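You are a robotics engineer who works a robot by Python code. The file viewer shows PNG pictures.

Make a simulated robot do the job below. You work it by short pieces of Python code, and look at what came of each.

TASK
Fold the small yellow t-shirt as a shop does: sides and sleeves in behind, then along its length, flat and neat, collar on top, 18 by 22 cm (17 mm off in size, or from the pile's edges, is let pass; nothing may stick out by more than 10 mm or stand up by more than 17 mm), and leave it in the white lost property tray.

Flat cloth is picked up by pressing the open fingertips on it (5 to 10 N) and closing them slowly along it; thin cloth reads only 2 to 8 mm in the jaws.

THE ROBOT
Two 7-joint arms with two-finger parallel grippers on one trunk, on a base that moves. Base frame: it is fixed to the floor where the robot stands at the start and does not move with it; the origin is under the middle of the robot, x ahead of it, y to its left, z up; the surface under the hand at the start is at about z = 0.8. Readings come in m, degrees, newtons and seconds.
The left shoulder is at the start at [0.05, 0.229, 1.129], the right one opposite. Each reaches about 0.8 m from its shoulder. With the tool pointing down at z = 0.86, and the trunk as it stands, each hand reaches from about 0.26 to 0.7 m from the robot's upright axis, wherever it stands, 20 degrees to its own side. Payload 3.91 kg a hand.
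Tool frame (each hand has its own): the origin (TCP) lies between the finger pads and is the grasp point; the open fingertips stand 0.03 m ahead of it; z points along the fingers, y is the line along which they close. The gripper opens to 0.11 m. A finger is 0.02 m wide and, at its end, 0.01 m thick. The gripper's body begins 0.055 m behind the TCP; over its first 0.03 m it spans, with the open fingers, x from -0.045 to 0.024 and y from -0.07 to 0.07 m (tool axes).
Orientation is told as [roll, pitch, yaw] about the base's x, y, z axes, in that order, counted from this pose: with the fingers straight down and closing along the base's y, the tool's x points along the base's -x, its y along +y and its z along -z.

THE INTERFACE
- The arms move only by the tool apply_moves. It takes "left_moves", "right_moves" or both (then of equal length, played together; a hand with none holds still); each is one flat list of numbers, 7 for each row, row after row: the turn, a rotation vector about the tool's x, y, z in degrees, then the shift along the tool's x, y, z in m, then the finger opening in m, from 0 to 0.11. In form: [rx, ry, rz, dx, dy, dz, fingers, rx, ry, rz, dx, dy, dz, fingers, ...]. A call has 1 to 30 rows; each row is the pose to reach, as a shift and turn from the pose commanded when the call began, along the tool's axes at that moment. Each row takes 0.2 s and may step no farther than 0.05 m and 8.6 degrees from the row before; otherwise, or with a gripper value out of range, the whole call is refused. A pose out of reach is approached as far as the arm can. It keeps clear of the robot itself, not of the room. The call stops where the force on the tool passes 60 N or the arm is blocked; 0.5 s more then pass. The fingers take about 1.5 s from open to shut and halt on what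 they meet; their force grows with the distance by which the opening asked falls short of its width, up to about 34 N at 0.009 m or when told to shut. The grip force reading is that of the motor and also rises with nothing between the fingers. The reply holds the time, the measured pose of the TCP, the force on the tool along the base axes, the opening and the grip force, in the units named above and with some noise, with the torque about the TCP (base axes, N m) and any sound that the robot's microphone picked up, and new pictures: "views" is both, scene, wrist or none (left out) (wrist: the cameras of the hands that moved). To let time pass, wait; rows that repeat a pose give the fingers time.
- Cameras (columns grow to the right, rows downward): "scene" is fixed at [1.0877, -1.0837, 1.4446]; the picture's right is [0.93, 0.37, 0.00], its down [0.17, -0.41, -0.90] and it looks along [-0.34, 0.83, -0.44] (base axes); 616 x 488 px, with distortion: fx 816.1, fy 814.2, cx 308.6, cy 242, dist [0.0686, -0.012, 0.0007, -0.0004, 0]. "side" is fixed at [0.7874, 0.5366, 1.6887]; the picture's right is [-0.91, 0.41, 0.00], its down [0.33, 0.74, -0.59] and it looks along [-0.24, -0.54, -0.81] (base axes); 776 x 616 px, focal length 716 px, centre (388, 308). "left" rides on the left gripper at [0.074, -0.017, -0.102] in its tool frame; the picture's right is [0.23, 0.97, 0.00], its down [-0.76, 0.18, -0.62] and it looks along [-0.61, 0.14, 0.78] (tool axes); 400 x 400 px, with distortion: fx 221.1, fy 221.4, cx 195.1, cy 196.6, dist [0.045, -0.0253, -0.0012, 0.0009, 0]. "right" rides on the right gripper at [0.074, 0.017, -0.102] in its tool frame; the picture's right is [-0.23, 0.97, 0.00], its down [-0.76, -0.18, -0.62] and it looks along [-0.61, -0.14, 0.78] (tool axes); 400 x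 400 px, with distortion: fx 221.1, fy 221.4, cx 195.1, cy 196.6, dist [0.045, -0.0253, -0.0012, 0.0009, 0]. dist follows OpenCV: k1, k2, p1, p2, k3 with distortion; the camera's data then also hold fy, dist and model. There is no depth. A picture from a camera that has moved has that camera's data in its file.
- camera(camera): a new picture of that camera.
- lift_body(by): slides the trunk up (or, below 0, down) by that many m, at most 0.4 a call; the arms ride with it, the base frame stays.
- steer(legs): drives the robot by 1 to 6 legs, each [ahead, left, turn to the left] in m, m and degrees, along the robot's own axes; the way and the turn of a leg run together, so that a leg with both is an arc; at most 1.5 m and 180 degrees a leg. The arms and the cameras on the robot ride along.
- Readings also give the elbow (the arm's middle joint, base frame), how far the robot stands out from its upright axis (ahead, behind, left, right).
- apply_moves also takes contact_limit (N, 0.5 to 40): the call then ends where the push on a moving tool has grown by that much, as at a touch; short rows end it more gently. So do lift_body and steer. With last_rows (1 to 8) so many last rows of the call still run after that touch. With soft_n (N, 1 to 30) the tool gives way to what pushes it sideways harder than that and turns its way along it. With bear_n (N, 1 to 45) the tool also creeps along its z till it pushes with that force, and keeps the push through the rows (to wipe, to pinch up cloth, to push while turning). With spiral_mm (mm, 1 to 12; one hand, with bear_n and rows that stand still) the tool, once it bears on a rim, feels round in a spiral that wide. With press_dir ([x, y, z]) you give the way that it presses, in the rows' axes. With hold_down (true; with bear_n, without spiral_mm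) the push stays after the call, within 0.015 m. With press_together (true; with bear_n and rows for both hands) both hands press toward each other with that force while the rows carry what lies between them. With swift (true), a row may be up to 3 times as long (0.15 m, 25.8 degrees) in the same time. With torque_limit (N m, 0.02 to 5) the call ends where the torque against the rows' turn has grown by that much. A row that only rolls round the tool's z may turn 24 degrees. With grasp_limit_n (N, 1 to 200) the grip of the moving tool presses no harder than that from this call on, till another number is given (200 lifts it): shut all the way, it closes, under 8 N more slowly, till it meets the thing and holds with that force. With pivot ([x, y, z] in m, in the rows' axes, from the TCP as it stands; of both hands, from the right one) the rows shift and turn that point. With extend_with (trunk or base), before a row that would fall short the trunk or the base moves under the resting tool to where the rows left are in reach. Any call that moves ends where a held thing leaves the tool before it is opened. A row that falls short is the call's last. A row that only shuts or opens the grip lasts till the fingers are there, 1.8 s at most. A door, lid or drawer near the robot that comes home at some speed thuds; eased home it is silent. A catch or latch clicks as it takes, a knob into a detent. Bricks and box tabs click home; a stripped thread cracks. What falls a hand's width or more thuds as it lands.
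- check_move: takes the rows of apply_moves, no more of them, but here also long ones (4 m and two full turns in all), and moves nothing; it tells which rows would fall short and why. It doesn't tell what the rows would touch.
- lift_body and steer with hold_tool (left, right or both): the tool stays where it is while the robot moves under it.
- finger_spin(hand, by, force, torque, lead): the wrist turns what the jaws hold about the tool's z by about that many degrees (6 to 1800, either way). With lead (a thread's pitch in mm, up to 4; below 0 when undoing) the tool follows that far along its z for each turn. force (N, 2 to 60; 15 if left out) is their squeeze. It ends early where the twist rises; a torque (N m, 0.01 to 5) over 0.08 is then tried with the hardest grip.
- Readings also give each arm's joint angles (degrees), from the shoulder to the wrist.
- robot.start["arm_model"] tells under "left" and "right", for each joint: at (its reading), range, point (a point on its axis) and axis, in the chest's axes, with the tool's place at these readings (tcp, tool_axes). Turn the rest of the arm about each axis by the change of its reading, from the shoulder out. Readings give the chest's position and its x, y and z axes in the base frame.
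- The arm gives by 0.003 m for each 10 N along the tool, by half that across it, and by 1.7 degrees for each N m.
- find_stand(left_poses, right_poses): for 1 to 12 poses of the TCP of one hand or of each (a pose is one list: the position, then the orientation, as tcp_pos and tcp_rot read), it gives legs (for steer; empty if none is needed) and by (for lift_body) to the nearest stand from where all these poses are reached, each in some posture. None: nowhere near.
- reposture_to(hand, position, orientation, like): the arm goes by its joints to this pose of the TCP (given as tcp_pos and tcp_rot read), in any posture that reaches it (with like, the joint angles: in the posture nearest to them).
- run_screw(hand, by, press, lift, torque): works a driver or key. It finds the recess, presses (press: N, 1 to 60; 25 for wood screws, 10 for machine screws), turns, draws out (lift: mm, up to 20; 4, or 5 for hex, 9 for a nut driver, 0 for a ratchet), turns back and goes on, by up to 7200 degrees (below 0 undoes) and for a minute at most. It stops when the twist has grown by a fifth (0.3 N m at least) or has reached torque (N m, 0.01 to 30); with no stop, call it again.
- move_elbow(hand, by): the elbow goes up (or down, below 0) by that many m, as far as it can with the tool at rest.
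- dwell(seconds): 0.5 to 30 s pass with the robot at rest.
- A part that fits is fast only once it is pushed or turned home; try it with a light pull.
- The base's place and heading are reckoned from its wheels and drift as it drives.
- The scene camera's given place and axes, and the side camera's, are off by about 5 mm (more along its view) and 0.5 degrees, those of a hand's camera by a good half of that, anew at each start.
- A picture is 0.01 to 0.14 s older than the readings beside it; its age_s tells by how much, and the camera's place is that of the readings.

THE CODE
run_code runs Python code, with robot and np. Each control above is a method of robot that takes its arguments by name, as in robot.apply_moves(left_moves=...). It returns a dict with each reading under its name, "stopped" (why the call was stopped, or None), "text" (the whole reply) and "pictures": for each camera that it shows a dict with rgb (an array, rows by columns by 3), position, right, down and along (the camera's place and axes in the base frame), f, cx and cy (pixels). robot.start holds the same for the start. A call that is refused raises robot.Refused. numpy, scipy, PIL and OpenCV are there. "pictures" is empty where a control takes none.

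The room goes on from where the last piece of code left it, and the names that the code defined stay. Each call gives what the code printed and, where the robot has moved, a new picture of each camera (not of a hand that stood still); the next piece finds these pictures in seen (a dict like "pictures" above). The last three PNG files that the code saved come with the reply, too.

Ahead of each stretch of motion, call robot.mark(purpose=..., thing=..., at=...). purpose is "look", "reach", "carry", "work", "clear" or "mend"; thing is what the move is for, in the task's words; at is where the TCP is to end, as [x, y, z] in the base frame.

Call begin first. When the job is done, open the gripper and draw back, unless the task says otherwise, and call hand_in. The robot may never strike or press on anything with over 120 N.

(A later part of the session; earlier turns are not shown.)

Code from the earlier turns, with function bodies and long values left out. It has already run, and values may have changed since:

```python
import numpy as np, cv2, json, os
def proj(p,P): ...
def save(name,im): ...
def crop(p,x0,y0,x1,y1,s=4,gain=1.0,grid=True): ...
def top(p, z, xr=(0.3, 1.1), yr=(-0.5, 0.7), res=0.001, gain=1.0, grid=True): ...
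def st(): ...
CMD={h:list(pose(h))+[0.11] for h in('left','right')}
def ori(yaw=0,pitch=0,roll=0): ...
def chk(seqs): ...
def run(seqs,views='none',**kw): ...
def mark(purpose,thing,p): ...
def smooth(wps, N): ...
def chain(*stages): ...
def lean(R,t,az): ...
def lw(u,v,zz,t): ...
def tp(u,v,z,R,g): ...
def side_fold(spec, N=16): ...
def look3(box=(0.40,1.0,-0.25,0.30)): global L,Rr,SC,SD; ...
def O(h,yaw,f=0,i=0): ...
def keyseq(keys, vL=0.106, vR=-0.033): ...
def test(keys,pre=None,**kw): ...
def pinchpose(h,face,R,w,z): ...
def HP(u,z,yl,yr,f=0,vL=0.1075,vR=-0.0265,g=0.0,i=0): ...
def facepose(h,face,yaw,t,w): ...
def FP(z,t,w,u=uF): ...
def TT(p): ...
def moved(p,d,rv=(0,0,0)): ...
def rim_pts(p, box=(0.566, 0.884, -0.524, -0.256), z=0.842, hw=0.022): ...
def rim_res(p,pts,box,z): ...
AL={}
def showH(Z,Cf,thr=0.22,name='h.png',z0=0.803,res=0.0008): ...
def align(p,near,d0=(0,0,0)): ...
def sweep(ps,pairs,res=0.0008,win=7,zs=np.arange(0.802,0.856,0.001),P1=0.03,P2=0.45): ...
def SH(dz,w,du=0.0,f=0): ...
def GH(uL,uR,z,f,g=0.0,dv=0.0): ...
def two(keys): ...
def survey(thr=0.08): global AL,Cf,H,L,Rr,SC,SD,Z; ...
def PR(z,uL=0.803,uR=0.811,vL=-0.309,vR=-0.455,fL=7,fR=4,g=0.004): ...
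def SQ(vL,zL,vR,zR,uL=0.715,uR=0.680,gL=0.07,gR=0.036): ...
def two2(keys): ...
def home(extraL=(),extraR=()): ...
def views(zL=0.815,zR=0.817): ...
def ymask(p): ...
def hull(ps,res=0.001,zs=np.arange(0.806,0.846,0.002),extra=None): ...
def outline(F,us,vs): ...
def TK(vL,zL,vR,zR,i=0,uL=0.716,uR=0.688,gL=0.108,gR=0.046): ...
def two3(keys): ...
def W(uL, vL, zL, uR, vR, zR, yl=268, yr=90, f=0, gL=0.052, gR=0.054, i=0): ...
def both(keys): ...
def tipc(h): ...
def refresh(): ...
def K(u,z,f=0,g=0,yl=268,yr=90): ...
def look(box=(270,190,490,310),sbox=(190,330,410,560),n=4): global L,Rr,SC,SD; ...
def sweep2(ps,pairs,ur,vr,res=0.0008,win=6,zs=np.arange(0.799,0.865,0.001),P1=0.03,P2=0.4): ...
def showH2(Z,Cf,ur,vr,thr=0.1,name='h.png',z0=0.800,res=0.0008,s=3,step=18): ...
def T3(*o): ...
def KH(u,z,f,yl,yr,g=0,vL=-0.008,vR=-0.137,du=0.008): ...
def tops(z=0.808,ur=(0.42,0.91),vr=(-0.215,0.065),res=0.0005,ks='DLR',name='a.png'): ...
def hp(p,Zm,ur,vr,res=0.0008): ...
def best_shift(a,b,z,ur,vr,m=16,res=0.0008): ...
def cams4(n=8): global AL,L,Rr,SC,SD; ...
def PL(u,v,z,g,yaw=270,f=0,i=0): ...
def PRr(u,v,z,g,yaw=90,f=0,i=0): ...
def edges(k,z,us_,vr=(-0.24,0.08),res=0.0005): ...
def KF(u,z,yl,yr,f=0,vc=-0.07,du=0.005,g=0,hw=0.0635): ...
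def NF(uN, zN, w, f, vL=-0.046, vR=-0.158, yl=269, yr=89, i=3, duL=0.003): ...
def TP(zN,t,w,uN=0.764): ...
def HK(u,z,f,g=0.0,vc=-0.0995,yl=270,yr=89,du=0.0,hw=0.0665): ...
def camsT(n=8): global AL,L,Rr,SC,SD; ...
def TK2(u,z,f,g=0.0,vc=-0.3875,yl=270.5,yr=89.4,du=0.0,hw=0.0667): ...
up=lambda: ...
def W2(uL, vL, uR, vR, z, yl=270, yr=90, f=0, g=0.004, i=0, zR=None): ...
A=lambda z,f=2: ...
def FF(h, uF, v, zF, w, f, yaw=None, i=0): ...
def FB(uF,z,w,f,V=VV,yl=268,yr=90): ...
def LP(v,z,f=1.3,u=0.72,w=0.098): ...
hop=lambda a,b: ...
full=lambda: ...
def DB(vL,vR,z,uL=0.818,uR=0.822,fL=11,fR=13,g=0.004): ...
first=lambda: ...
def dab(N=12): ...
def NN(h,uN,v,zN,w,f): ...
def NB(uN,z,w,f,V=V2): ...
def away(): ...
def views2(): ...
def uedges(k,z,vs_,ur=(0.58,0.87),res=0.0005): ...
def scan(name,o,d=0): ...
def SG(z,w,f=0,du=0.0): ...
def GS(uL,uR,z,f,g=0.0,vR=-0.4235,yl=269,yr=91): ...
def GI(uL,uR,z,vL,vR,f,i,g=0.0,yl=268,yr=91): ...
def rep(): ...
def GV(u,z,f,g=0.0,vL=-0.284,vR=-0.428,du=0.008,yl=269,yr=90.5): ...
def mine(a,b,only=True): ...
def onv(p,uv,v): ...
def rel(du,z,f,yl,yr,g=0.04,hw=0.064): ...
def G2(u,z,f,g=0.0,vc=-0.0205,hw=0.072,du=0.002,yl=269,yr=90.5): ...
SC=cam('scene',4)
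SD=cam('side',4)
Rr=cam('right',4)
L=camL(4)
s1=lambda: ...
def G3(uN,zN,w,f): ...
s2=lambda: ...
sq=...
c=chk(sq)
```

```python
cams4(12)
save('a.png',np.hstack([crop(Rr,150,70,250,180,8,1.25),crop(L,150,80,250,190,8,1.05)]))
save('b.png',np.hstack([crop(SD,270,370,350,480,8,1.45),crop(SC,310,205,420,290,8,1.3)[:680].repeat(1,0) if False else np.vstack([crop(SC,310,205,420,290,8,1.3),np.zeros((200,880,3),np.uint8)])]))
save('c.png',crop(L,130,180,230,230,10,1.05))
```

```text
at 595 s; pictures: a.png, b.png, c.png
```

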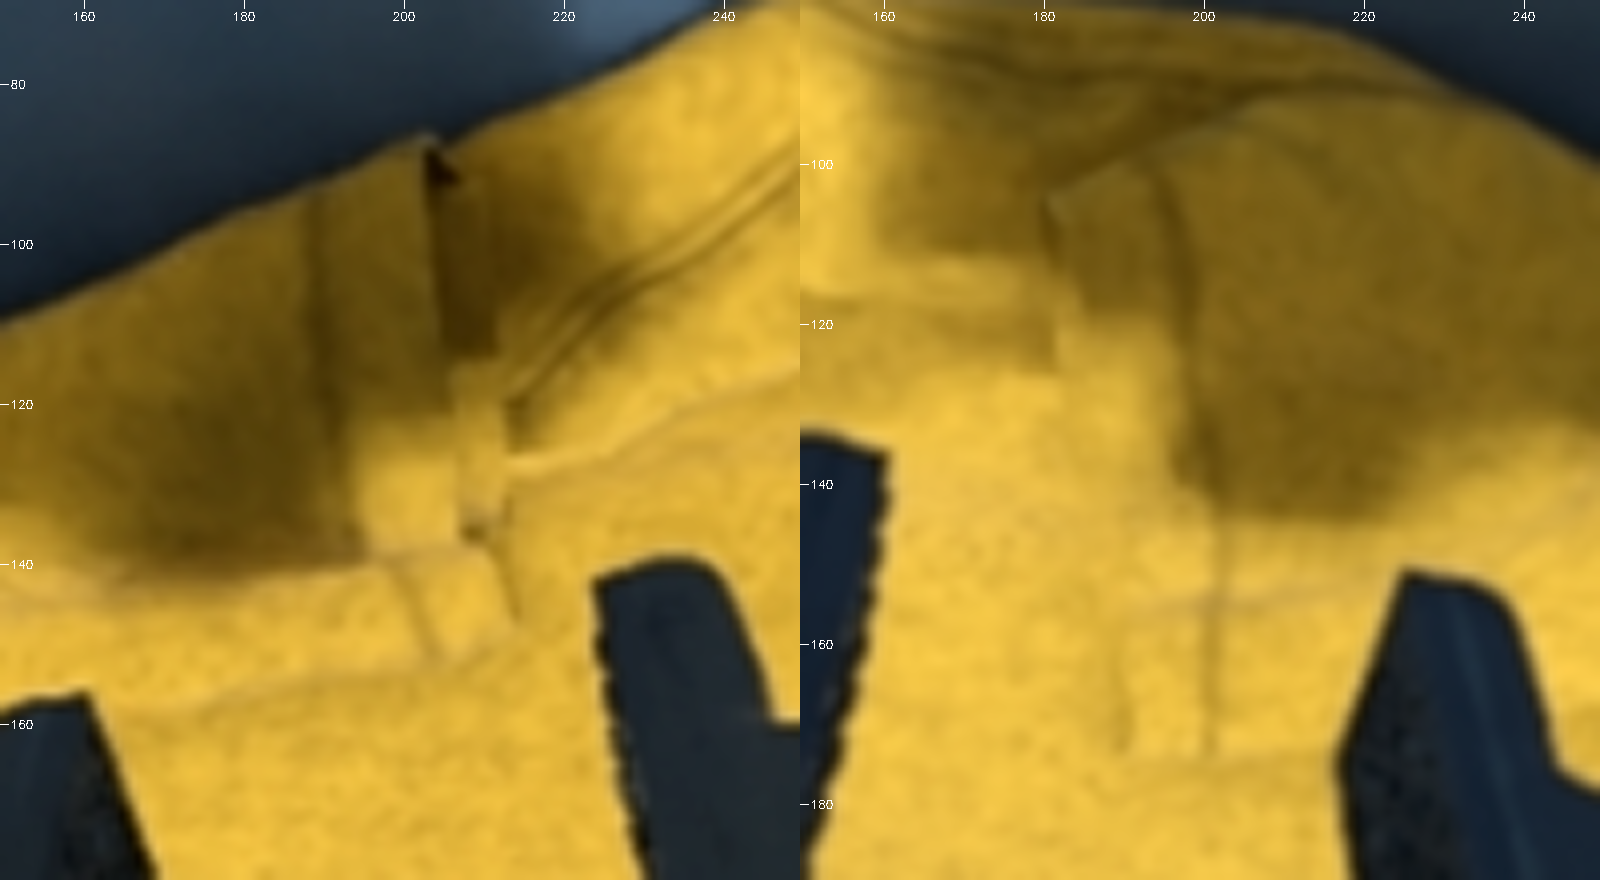

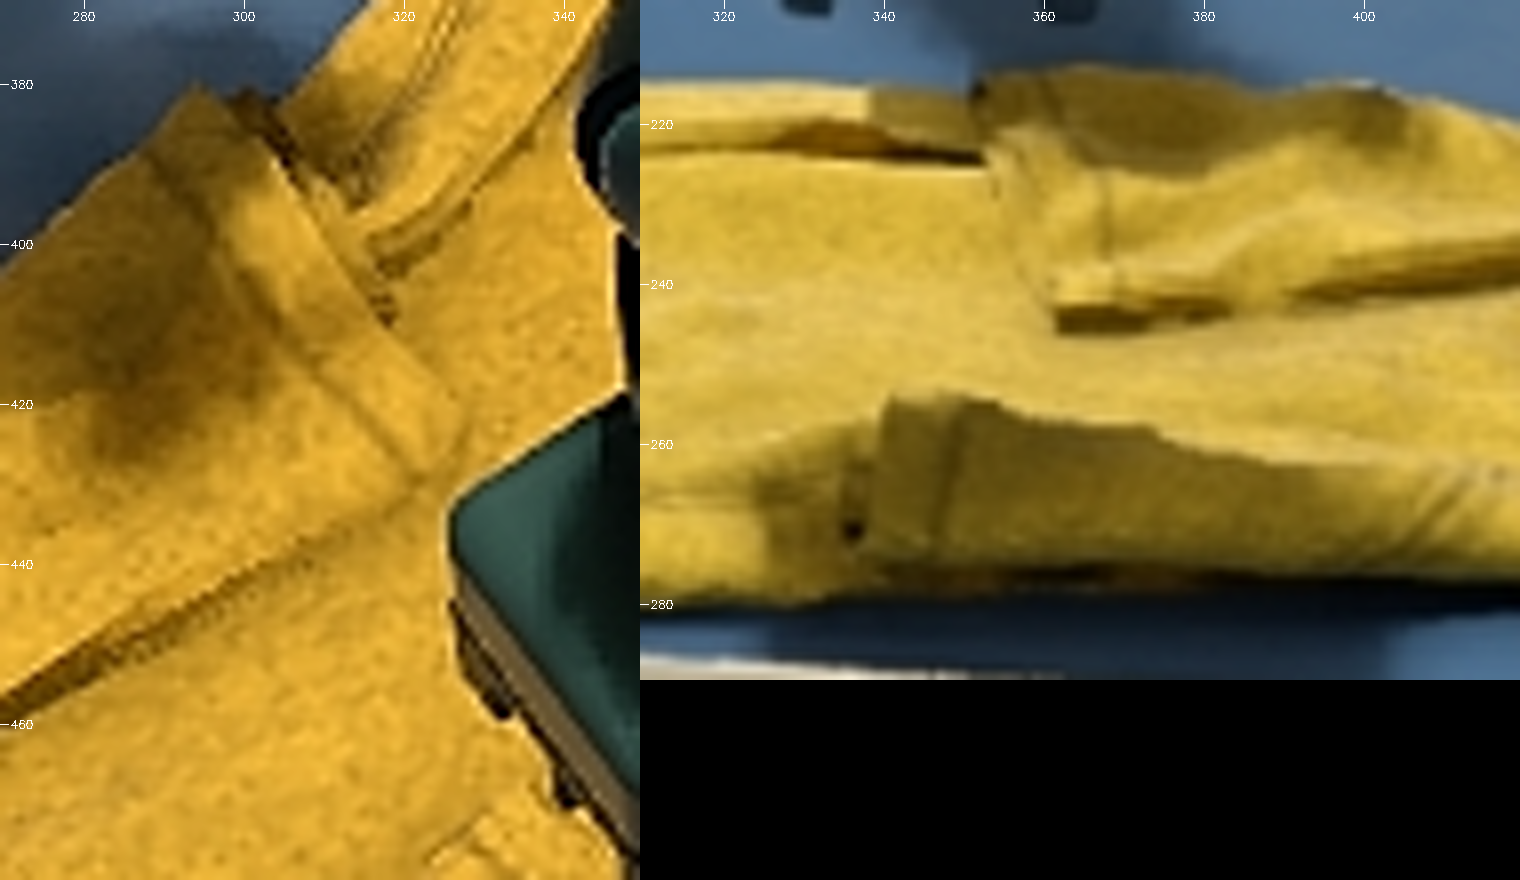

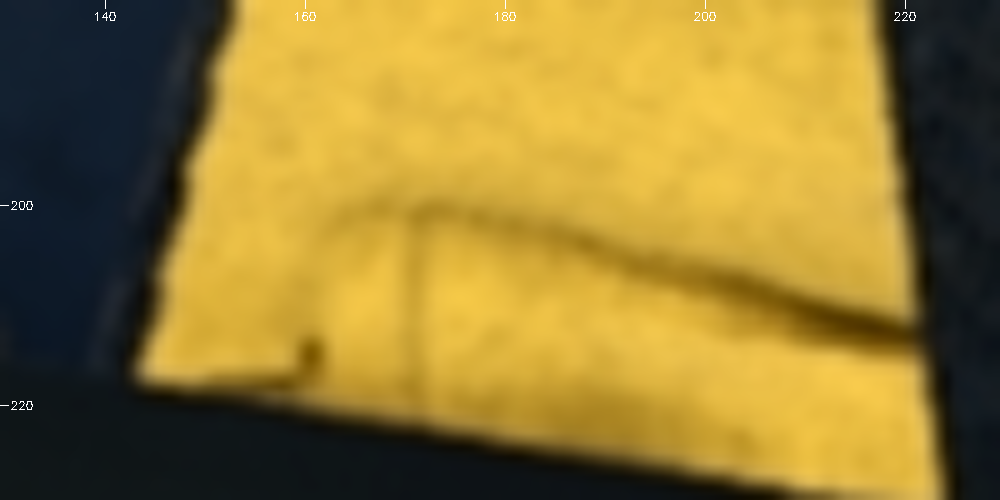

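```python
print('R cuff seam at top edge'); T3(('R',(205,152)),('L',(171,200.5)),('D',(322,429.5)))
print('R cuff ridge'); T3(('R',(197,139.5)),('C',(349.5,254.5)))
T3(('R',(207,137.5)),('C',(340.5,254.5)))
print('R cuff outer fold'); T3(('R',(203,87)),('C',(336,272)),('D',(294,380)))
print('L cuff top corner seam'); T3(('L',(200.5,174)),('C',(369,245)),('R',(190,193)))
print('L cuff under corner'); T3(('L',(180,104)),('C',(351.5,216)))
for k in 'DLR': print(k,edges(k,0.806,np.arange(0.48,0.89,0.03),(-0.22,0.14)))
```

```text
R cuff seam at top edge
[ 0.6991 -0.073   0.8051] [[[-1.0, -0.2]], [[0.5, -0.0]], [[1.3, -0.7]]]
R cuff ridge
[ 0.7049 -0.1     0.8268] [[[-1.5, 0.7]], [[-1.1, 0.1]]]
[ 0.6917 -0.1003  0.8263] [[[-0.0, 0.0]], [[0.0, -0.0]]]
R cuff outer fold
[ 0.6899 -0.1517  0.8208] [[[-2.8, -0.9]], [[0.1, -0.2]], [[2.0, -0.4]]]
L cuff top corner seam
[ 0.7317 -0.0156  0.807 ] [[[0.3, -0.9]], [[-1.1, -1.1]], [[-1.4, -1.1]]]
L cuff under corner
[0.6923 0.071  0.82  ] [[[1.8, 0.2]], [[-1.0, -0.1]]]
D [(0.48, 0.083, -0.169, 0.252), (0.51, 0.085, -0.172, 0.257), (0.54, 0.081, -0.171, 0.252), (0.57, 0.082, -0.165, 0.248), (0.6, -0.142, -0.163, 0.021), (0.63, 0.088, -0.16, 0.248), (0.66, 0.088, -0.154, 0.242), (0.69, 0.092, -0.16, 0.253), (0.72, 0.096, -0.154, 0.25), (0.75, 0.091, -0.147, 0.239), (0.78, 0.085, -0.141, 0.226), (0.81, 0.082, -0.132, 0.214), (0.84, 0.074, -0.122, 0.196), (0.87, 0.061, -0.102, 0.163)]
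L [(0.48, -0.03, -0.113, 0.083), (0.51, 0.067, -0.114, 0.181), (0.54, 0.082, -0.114, 0.197), (0.57, 0.083, -0.117, 0.2), (0.6, 0.084, -0.095, 0.179), (0.63, 0.087, -0.02, 0.108), (0.66, 0.087, -0.117, 0.205), (0.69, 0.09, -0.122, 0.212), (0.72, 0.094, -0.123, 0.217), (0.75, 0.088, -0.124, 0.212), (0.78, 0.082, -0.125, 0.208), (0.81, 0.078, -0.018, 0.097), (0.84, 0.069, -0.06, 0.129), (0.87, 0.056, -0.099, 0.155)]
R [(0.48, 0.063, -0.086, 0.149), (0.51, 0.064, -0.169, 0.234), (0.54, 0.066, -0.166, 0.232), (0.57, 0.069, -0.162, 0.231), (0.6, 0.059, -0.159, 0.219), (0.63, -0.029, -0.156, 0.127), (0.66, -0.082, -0.151, 0.07), (0.69, 0.073, -0.147, 0.221), (0.72, 0.072, -0.142, 0.215), (0.75, 0.074, -0.136, 0.211), (0.78, 0.077, -0.131, 0.208), (0.81, -0.038, -0.126, 0.088), (0.84, 0.002, -0.117, 0.12), (0.87, 0.042, -0.096, 0.138)]
at 595 s; pictures: none, as the robot has not moved
```

```python
LO=np.array([0,-0.0035,0.0055])
def PP(h,P,d,w,t,yaw,f=0,g=None):
    # fixed finger's inner tip edge at P; moving finger toward azimuth d, lower by tilt t
    R=ori(yaw)
    if t: R=lean(R,t,d+180)
    if f: R=lean(R,f,0)
    a=np.radians(d); y=R[:,1]*np.sign(R[:2,1]@[np.cos(a),np.sin(a)])
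    c=np.array(P,float)+y*w/2+(LO if h=='left' else 0)
    return tp(c[0],c[1],c[2],R,w if g is None else g)
PRc=np.array([0.706,-0.101,0.8085])
sq=smooth({'right':[PP('right',(0.703,-0.125,0.905),88,0.038,2,140),PP('right',(0.706,-0.103,0.865),88,0.038,5,174),PP('right',(0.706,-0.101,0.84),88,0.038,6,178)],
           'left':[PL(0.71,0.088,0.925,0.038,235),PL(0.718,0.095,0.915,0.037,205),PL(0.72,0.095,0.91,0.036,199)]},16)
c=chk(sq); print(c[:600]); assert 'every row' in c
mark('reach','right sleeve of the yellow t-shirt',PP('right',PRc,88,0.038,6,178)[0])
run(sq); st(); cams4(8)
def dots(k,pts,box,s,gain):
    im=np.array(crop(AL[k],*box,s,gain))
    for q in proj(AL[k],np.array(pts,float)):
        cv2.circle(im,(int((q[0]-box[0]+.5)*s),int((q[1]-box[1]+.5)*s)),4,(255,0,0),-1)
    return im
pts=[(0.696,-0.063,0.804),(0.716,-0.063,0.804),(0.696,-0.101,0.825),(0.716,-0.101,0.825)]
save('a.png',dots('R',pts,(90,40,330,240),4.5,1.3))
save('b.png',np.hstack([top(AL['R'],0.805,(0.64,0.82),(-0.17,0.0),0.0003,1.3),top(AL['L'],0.807,(0.64,0.82),(-0.06,0.11),0.0003,1.1)]))
```

```text
every row is in reach
t 598.6 stopped None
left T [0.7202 0.0918 0.946 ] rpy [ 1.00e-01  1.00e-01 -1.61e+02] w 0.0371 gf 0.0 F [-0.2 -0.9 -0.1] q [105.9, 20.2, -114.7, 77.4, -70.8, 75.2, 70.7] el [0.52 0.31 1.2 ]
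right T [ 0.7068 -0.0795  0.8677] rpy [  5.9  -0.2 177.9] w 0.0374 gf 0.0 F [-0.9  0.2 -0.2] q [95.9, 12.5, -114.1, 73.5, 99.7, -75.2, -119.7] el [ 0.54 -0.29  1.16]
chest [ 0.185 -0.008  1.132] [0.1773, 0.0348, 13.5]
at 599 s; pictures: scene, right, left, side, a.png, b.png
```

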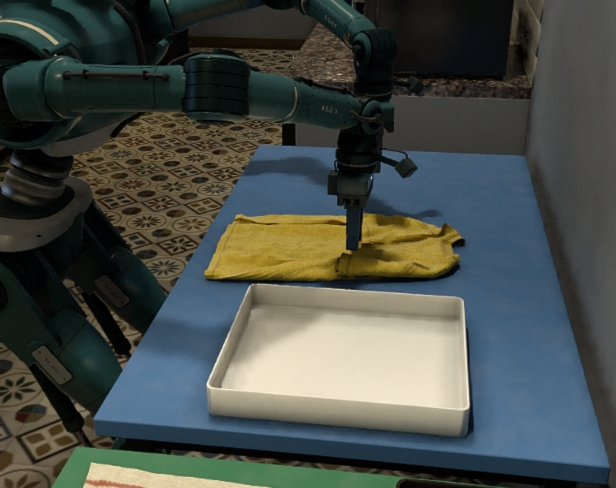

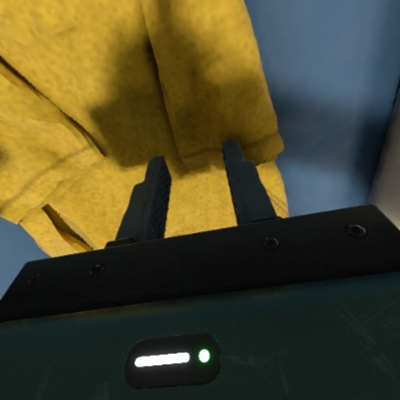

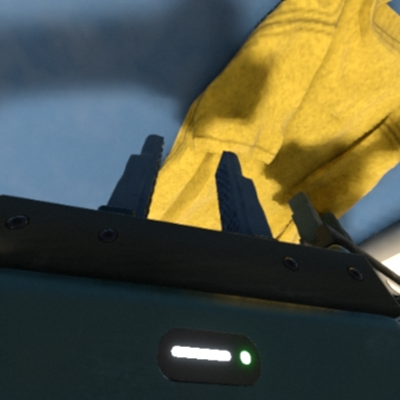

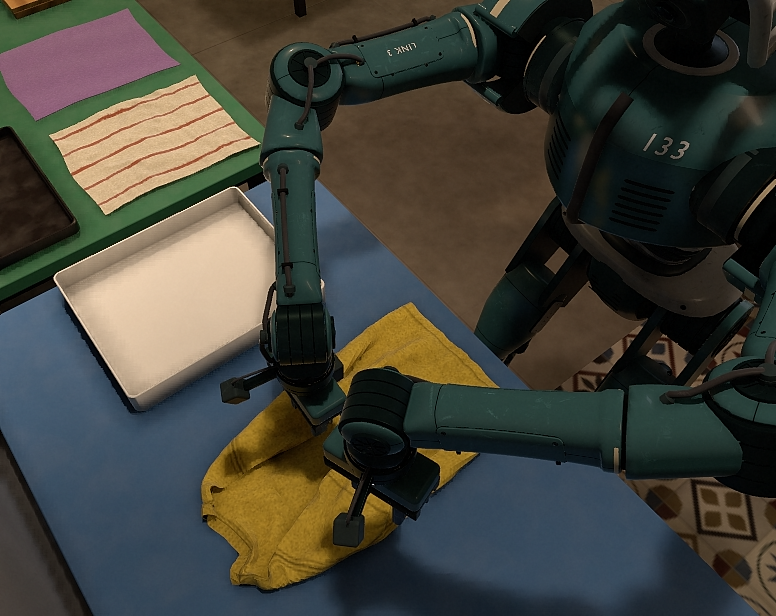

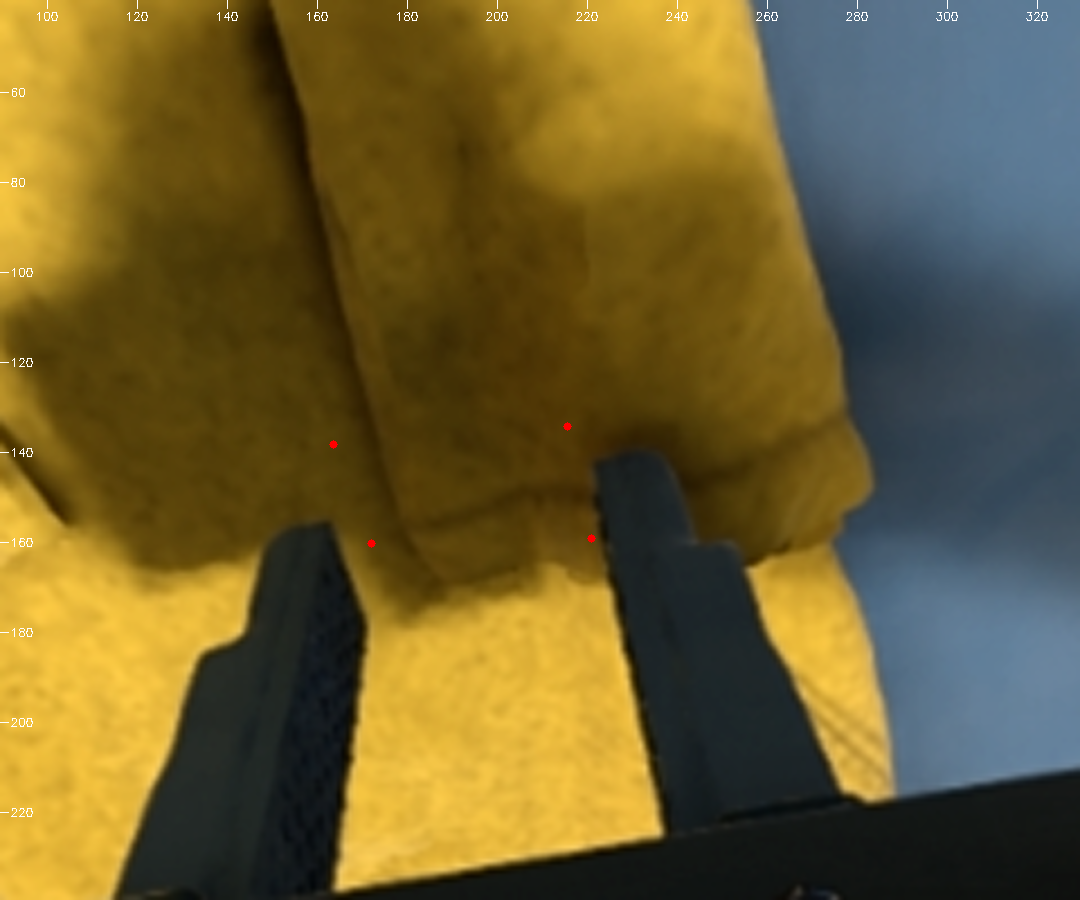

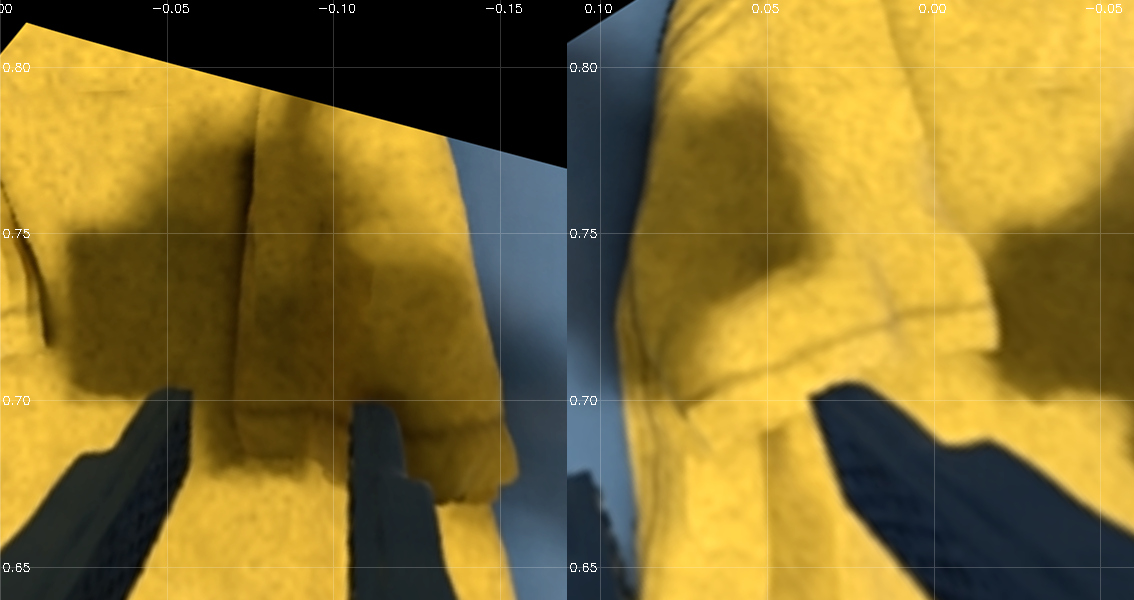

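```python
P=np.array([0.705,-0.101,0.8085]); w0=0.046
sq=smooth({'right':[PP('right',P+[0,0,0.012],88,w0,5,178),PP('right',P,88,w0,5,178)]},5)
run(sq); st()
def scoop(h,P,d,yaw,w0,dz=0.004,tmax=9,n=7,f=0,hold=2):
    out=[]
    for k in list(range(1,n+1))+[n]*hold:
        w=w0*(1-k/n); t=min(tmax,np.degrees(np.arcsin(min(1,dz/max(w,1e-3)))))
        out.append(PP(h,P,d,max(w,0.003),t,yaw,f,g=w))
    return out
run({'right':scoop('right',P,88,178,w0)}); st()
CMD['right'][2]=0.0
mark('work','right sleeve of the yellow t-shirt',P+[0.006,-0.012,0.06])
run(smooth({'right':[PRr(0.707,-0.103,0.825,0,176,0,-6),PRr(0.713,-0.114,0.848,0,168,0,-2)]},5)); st(); cams4(6)
save('a.png',np.hstack([crop(Rr,90,20,330,240,3.6,1.3),crop(L,160,0,400,220,3.6,1.1)]))
save('b.png',crop(SC,290,190,480,295,6.5,1.3))
```

```text
t 600.0 stopped None
left T [0.7201 0.0919 0.9457] rpy [ 1.000e-01  2.000e-01 -1.609e+02] w 0.0371 gf 0.1 F [-0.  -0.6 -0.1] q [105.9, 20.2, -114.7, 77.4, -70.8, 75.2, 70.8] el [0.52 0.31 1.2 ]
right T [ 0.7057 -0.0754  0.8364] rpy [  5.2   0.2 177.9] w 0.0464 gf 0.0 F [-0.7  0.2  0.5] q [92.3, 11.7, -114.7, 72.3, 97.2, -72.2, -119.1] el [ 0.54 -0.28  1.14]
chest [ 0.185 -0.008  1.132] [0.1773, 0.0348, 13.5]
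t 602.0 stopped None
left T [0.7201 0.092  0.9455] rpy [ 1.000e-01  2.000e-01 -1.609e+02] w 0.0371 gf 0.1 F [-0.4 -0.7 -0.1] q [106.4, 19.9, -115.8, 77.4, -70.0, 74.5, 70.6] el [0.52 0.31 1.21]
right T [ 0.7049 -0.0949  0.8379] rpy [ 8.800e+00 -1.000e-01  1.779e+02] w 0.0039 gf 34.0 F [-0.9  0.5 -0.1] q [93.8, 12.1, -117.4, 72.9, 97.6, -73.7, -119.3] el [ 0.54 -0.29  1.14]
chest [ 0.184 -0.008  1.133] [0.1773, 0.0348, 13.5]
t 603.4 stopped None
left T [0.7202 0.0919 0.9456] rpy [ 1.000e-01  2.000e-01 -1.609e+02] w 0.0371 gf 0.2 F [-0.4 -0.8 -0.1] q [106.4, 19.9, -115.8, 77.4, -70.0, 74.5, 70.6] el [0.52 0.31 1.21]
right T [ 0.7127 -0.1132  0.8784] rpy [  2.    0.2 167.8] w 0.0039 gf 34.1 F [-1.   0.2 -0.4] q [96.9, 19.7, -113.2, 77.2, 100.4, -73.0, -113.4] el [ 0.53 -0.33  1.16]
chest [ 0.185 -0.008  1.133] [0.1773, 0.0348, 13.5]
at 603 s; pictures: scene, right, side, a.png, b.png
```

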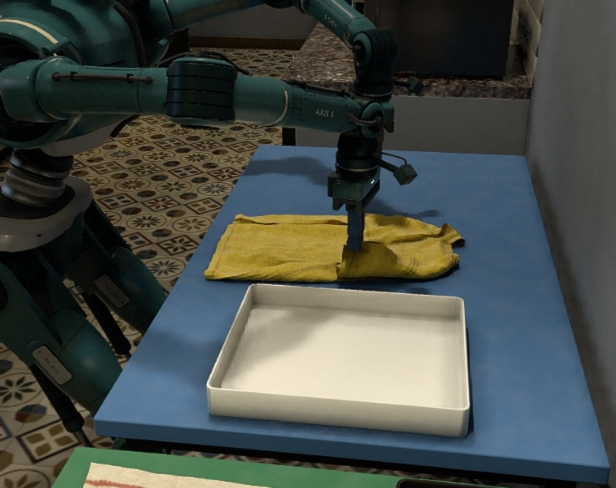

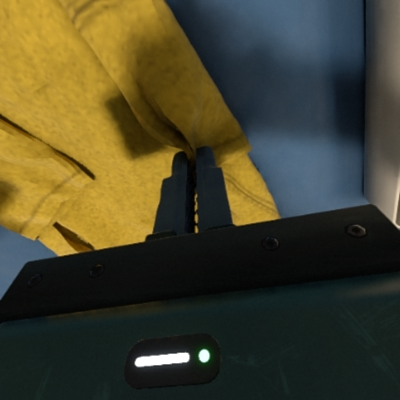

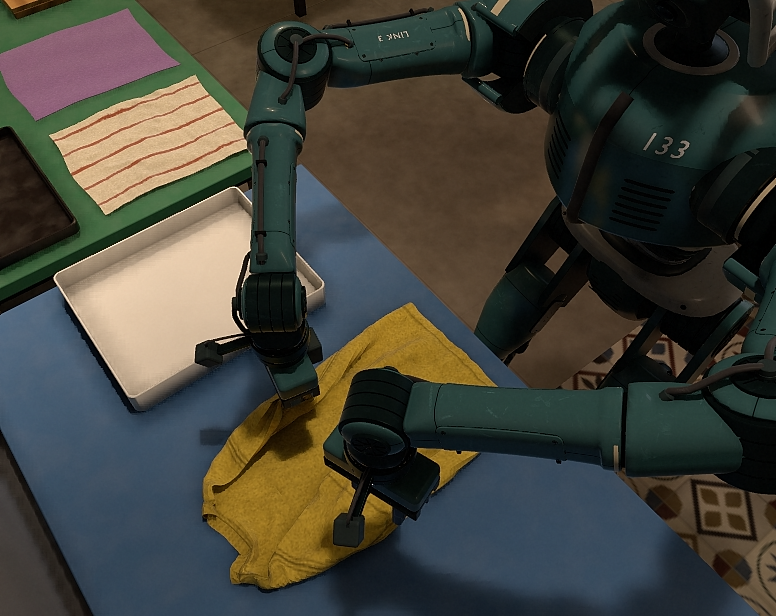

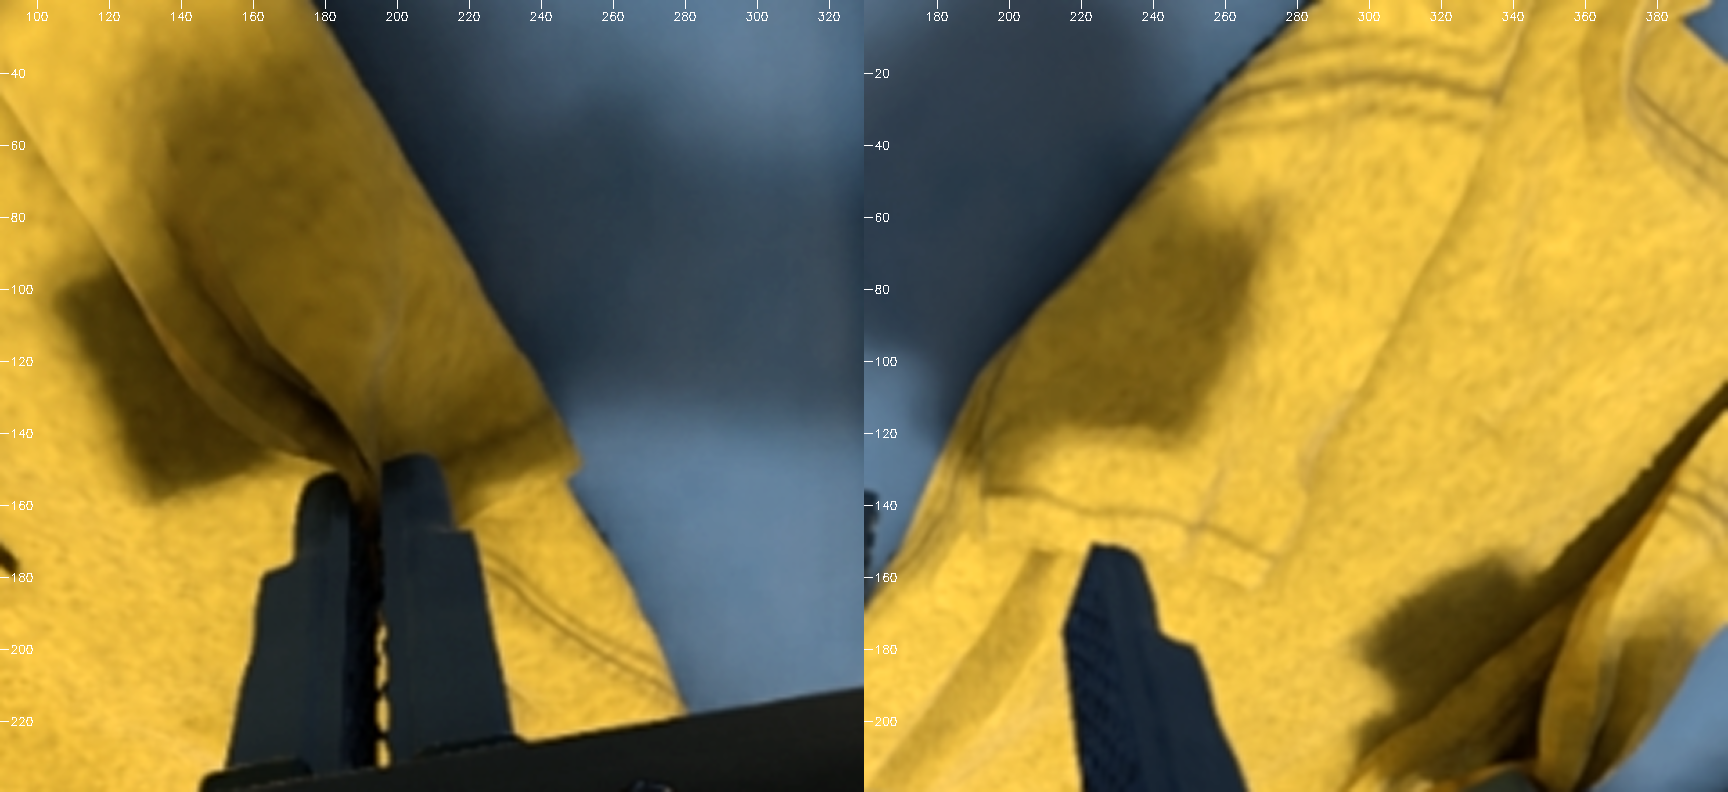

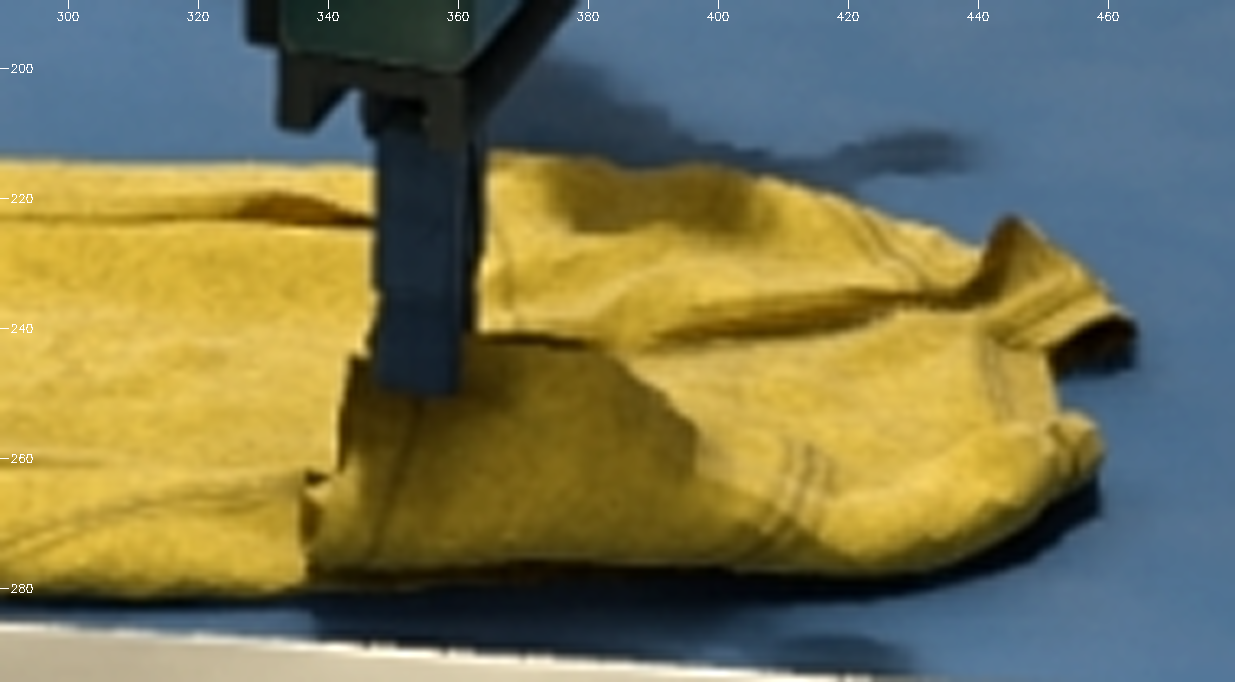

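```python
PLc=np.array([0.729,0.013,0.8066]); wl=0.038
sq=smooth({'right':[PRr(0.735,-0.14,0.882,0,150,0,8),PRr(0.762,-0.17,0.898,0,126,0,16),PRr(0.775,-0.183,0.90,0,112,0,20)],
           'left':[PL(0.724,0.075,0.90,0.037,199),PP('left',PLc+[0,0.02,0.06],287,wl,2,197),PP('left',PLc+[0,0,0.025],287,wl,3.6,197)]},13)
c=chk(sq); print(c[:600]); assert 'every row' in c
mark('reach','left sleeve of the yellow t-shirt',PP('left',PLc,287,wl,3.6,197)[0])
run(sq); st(); cams4(8)
e=np.array([np.cos(np.radians(197)),np.sin(np.radians(197)),0])*0.01; d=np.array([np.cos(np.radians(287)),np.sin(np.radians(287)),0])*wl
pts=[PLc+e,PLc-e,PLc+d+e-[0,0,0.002],PLc+d-e-[0,0,0.002]]
save('a.png',dots('L',pts,(70,20,330,240),4.2,1.15))
save('b.png',crop(SC,290,180,480,295,6.5,1.3))
save('c.png',crop(SD,170,330,400,600,4,1.45))
```

```text
every row is in reach
t 606.6 stopped None
left T [ 0.7352 -0.0104  0.8661] rpy [  -3.3    0.  -163.1] w 0.0371 gf 0.0 F [-0.3 -0.7 -0.1] q [94.0, -1.9, -116.4, 53.4, -71.5, 74.6, 68.6] el [0.54 0.19 1.14]
right T [ 0.7748 -0.1935  0.9284] rpy [ -7.9 -18.5 113.5] w 0.0035 gf 34.0 F [-0.7  0.4 -0.5] q [95.7, 31.6, -106.4, 62.5, 119.1, -71.4, -87.8] el [ 0.51 -0.38  1.15]
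chest [ 0.184 -0.008  1.131] [0.1773, 0.0348, 13.5]
at 607 s; pictures: scene, right, left, side, a.png, b.png, c.png
```

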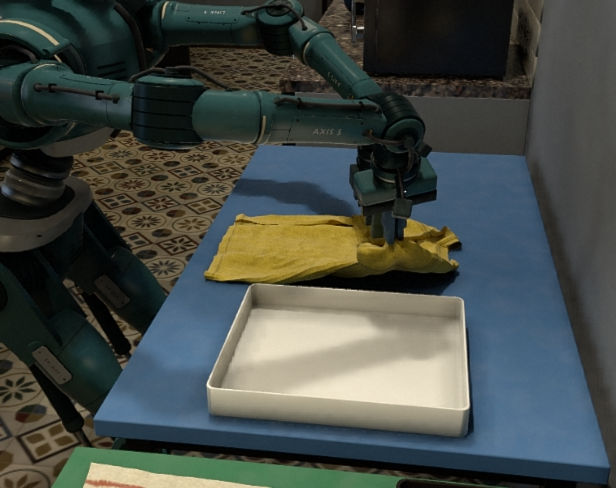

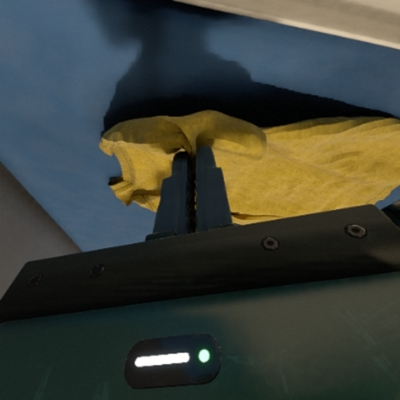

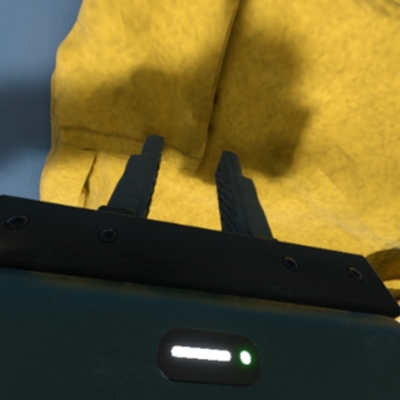

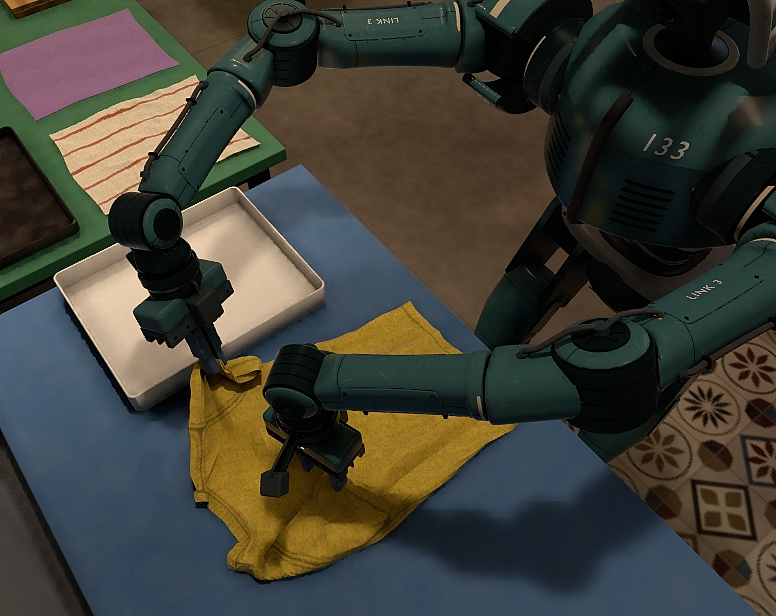

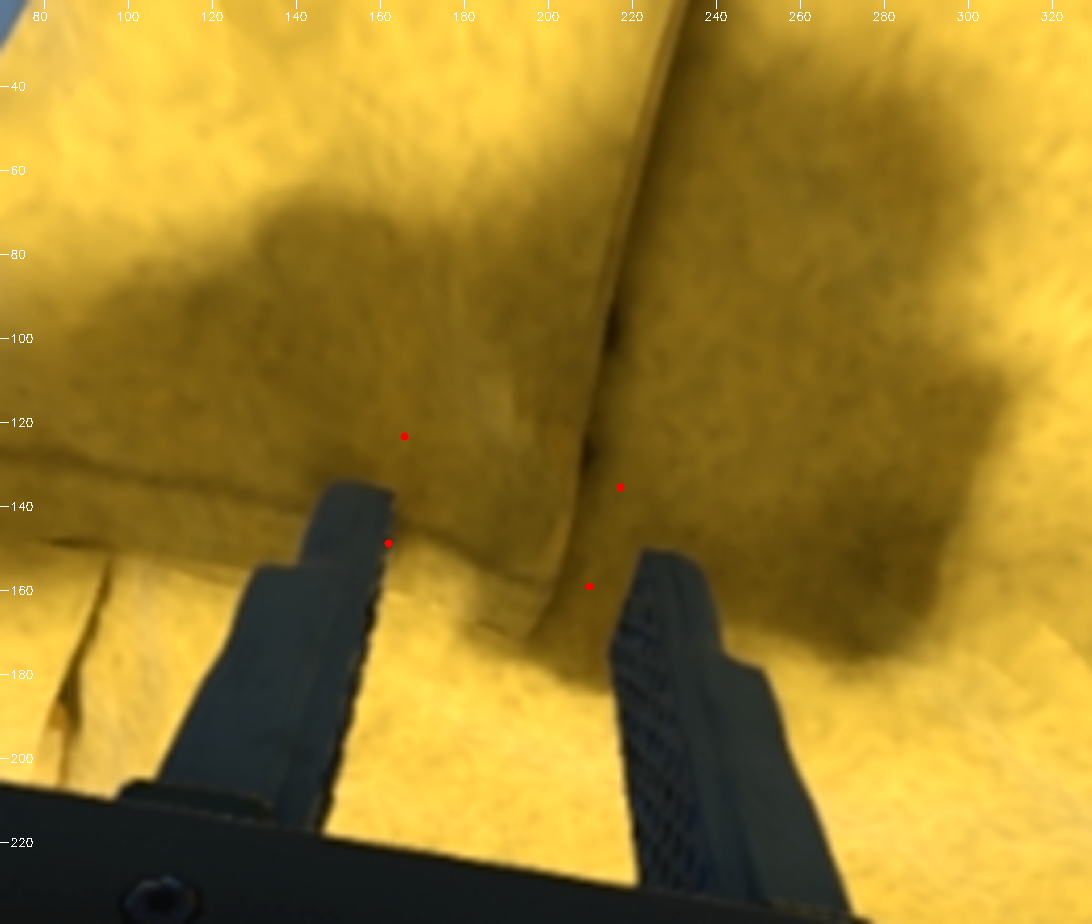

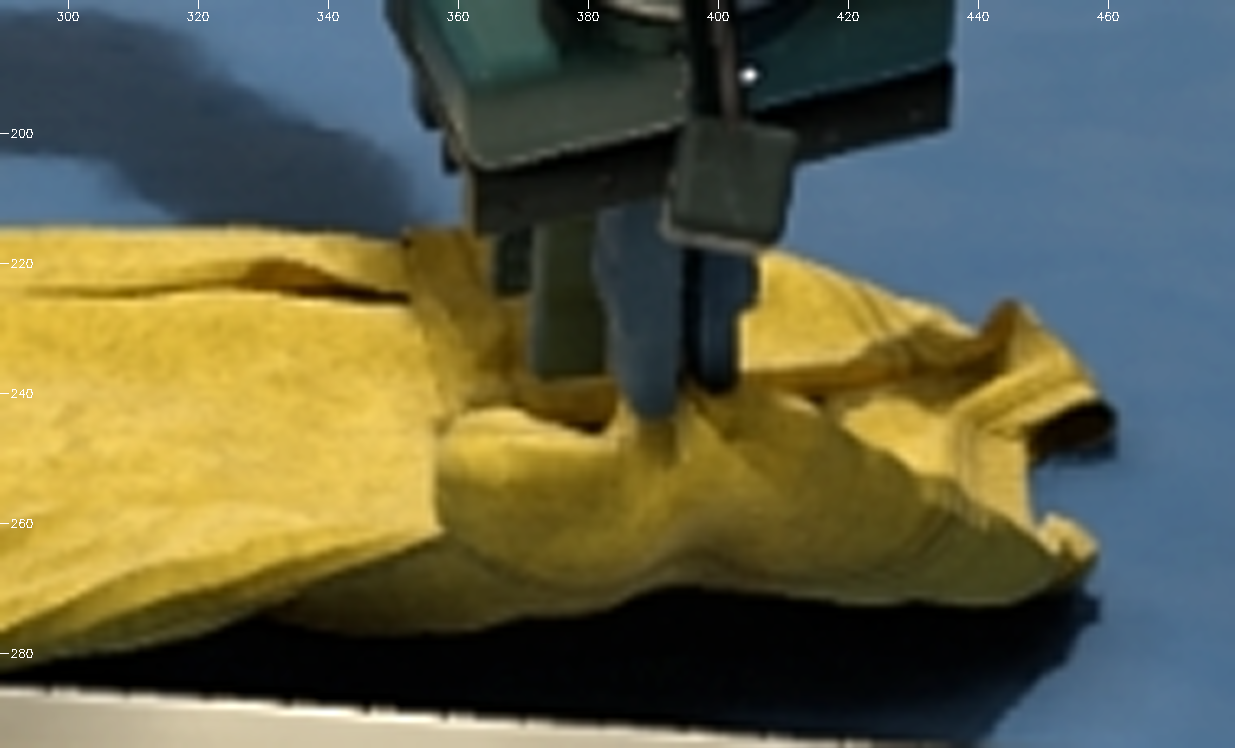

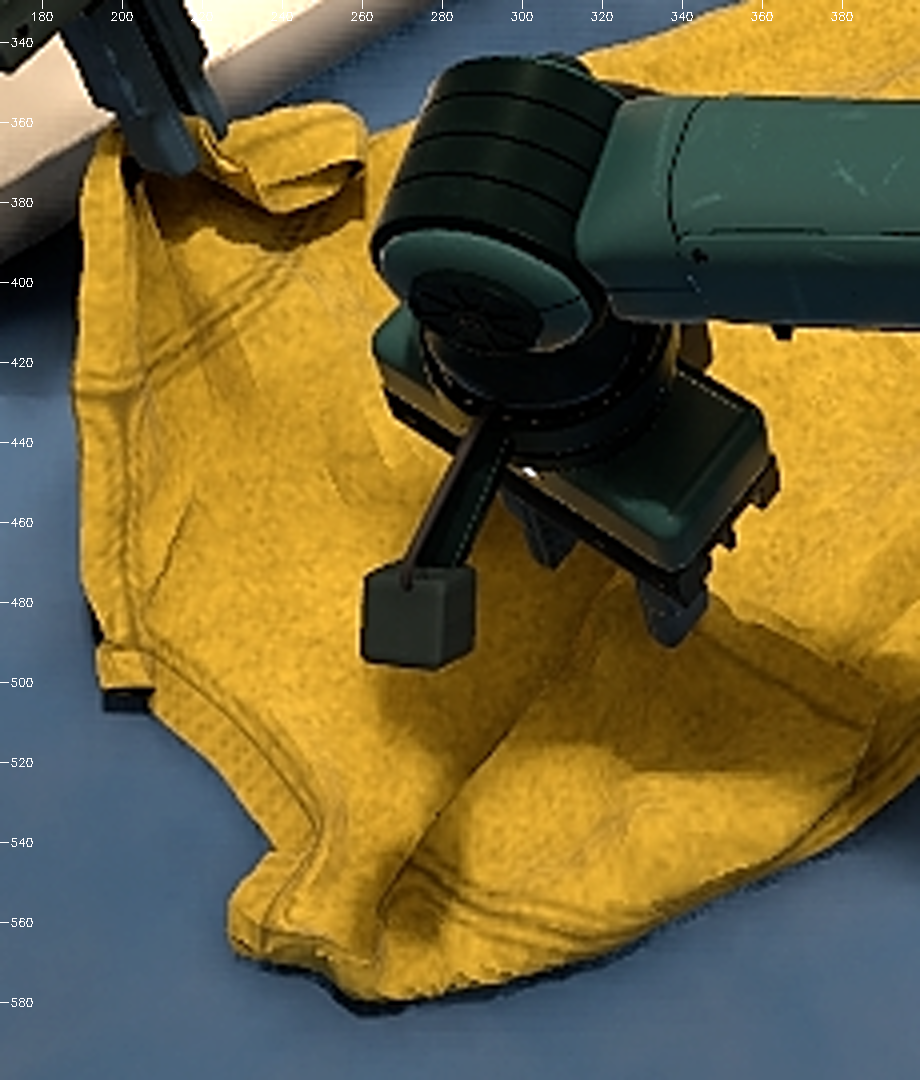

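```python
P=PLc+[0.002,-0.003,0]
run(smooth({'left':[PP('left',P+[0,0,0.008],287,wl,3.6,197),PP('left',P,287,wl,3.6,197)]},4)); st()
run({'left':scoop('left',P,287,197,wl,dz=0.0024,n=6)}); st()
CMD['left'][2]=0.0
mark('work','left sleeve of the yellow t-shirt',P+[0.04,0.0,0.09])
run(smooth({'left':[PL(0.733,0.009,0.823,0,199,0,-5),PL(0.748,0.010,0.858,0,212,0,0),PL(0.77,0.012,0.885,0,228,2,2)]},8)); st(); cams4(6)
save('a.png',np.hstack([crop(L,40,0,340,240,3,1.15),crop(Rr,60,60,360,300,3,1.4)]))
save('b.png',crop(SC,290,160,480,295,6.5,1.3))
save('c.png',crop(SD,170,330,420,600,4,1.45))
```

```text
t 607.8 stopped None
left T [ 0.7375 -0.0138  0.8408] rpy [-3.80e+00  1.00e-01 -1.63e+02] w 0.0371 gf 0.0 F [-0.1 -0.8  0.2] q [90.7, -4.1, -117.4, 49.2, -72.4, 73.5, 67.4] el [0.54 0.18 1.13]
right T [ 0.7748 -0.1936  0.9285] rpy [ -7.9 -18.5 113.6] w 0.0035 gf 34.4 F [-0.7  0.4 -0.4] q [95.7, 31.6, -106.4, 62.5, 119.0, -71.4, -87.8] el [ 0.51 -0.38  1.15]
chest [ 0.184 -0.008  1.131] [0.1773, 0.0348, 13.5]
t 609.6 stopped None
left T [7.325e-01 5.000e-04 8.415e-01] rpy [  -9.1   -0.2 -163.1] w 0.0023 gf 28.3 F [-0.2 -0.7  0.2] q [91.0, -5.0, -118.9, 48.2, -72.5, 78.0, 67.2] el [0.54 0.17 1.13]
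right T [ 0.7747 -0.1936  0.9283] rpy [ -7.9 -18.5 113.1] w 0.0035 gf 34.1 F [-0.9  0.2 -0.7] q [95.7, 31.8, -106.4, 62.7, 119.0, -71.1, -87.3] el [ 0.51 -0.39  1.15]
chest [ 0.184 -0.008  1.131] [0.1773, 0.0348, 13.5]
t 611.8 stopped None
left T [0.7689 0.0103 0.9206] rpy [ 2.800e+00  1.000e-01 -1.322e+02] w 0.0023 gf 28.7 F [-0.1 -0.9  0.3] q [98.8, 2.3, -114.4, 52.2, -68.1, 74.2, 93.6] el [0.54 0.21 1.17]
right T [ 0.7747 -0.1935  0.9284] rpy [ -7.9 -18.5 113.1] w 0.0035 gf 33.7 F [-0.9  0.2 -0.7] q [95.7, 31.8, -106.4, 62.7, 119.0, -71.1, -87.3] el [ 0.51 -0.39  1.15]
chest [ 0.184 -0.008  1.131] [0.1773, 0.0348, 13.5]
at 612 s; pictures: scene, left, side, a.png, b.png, c.png
```

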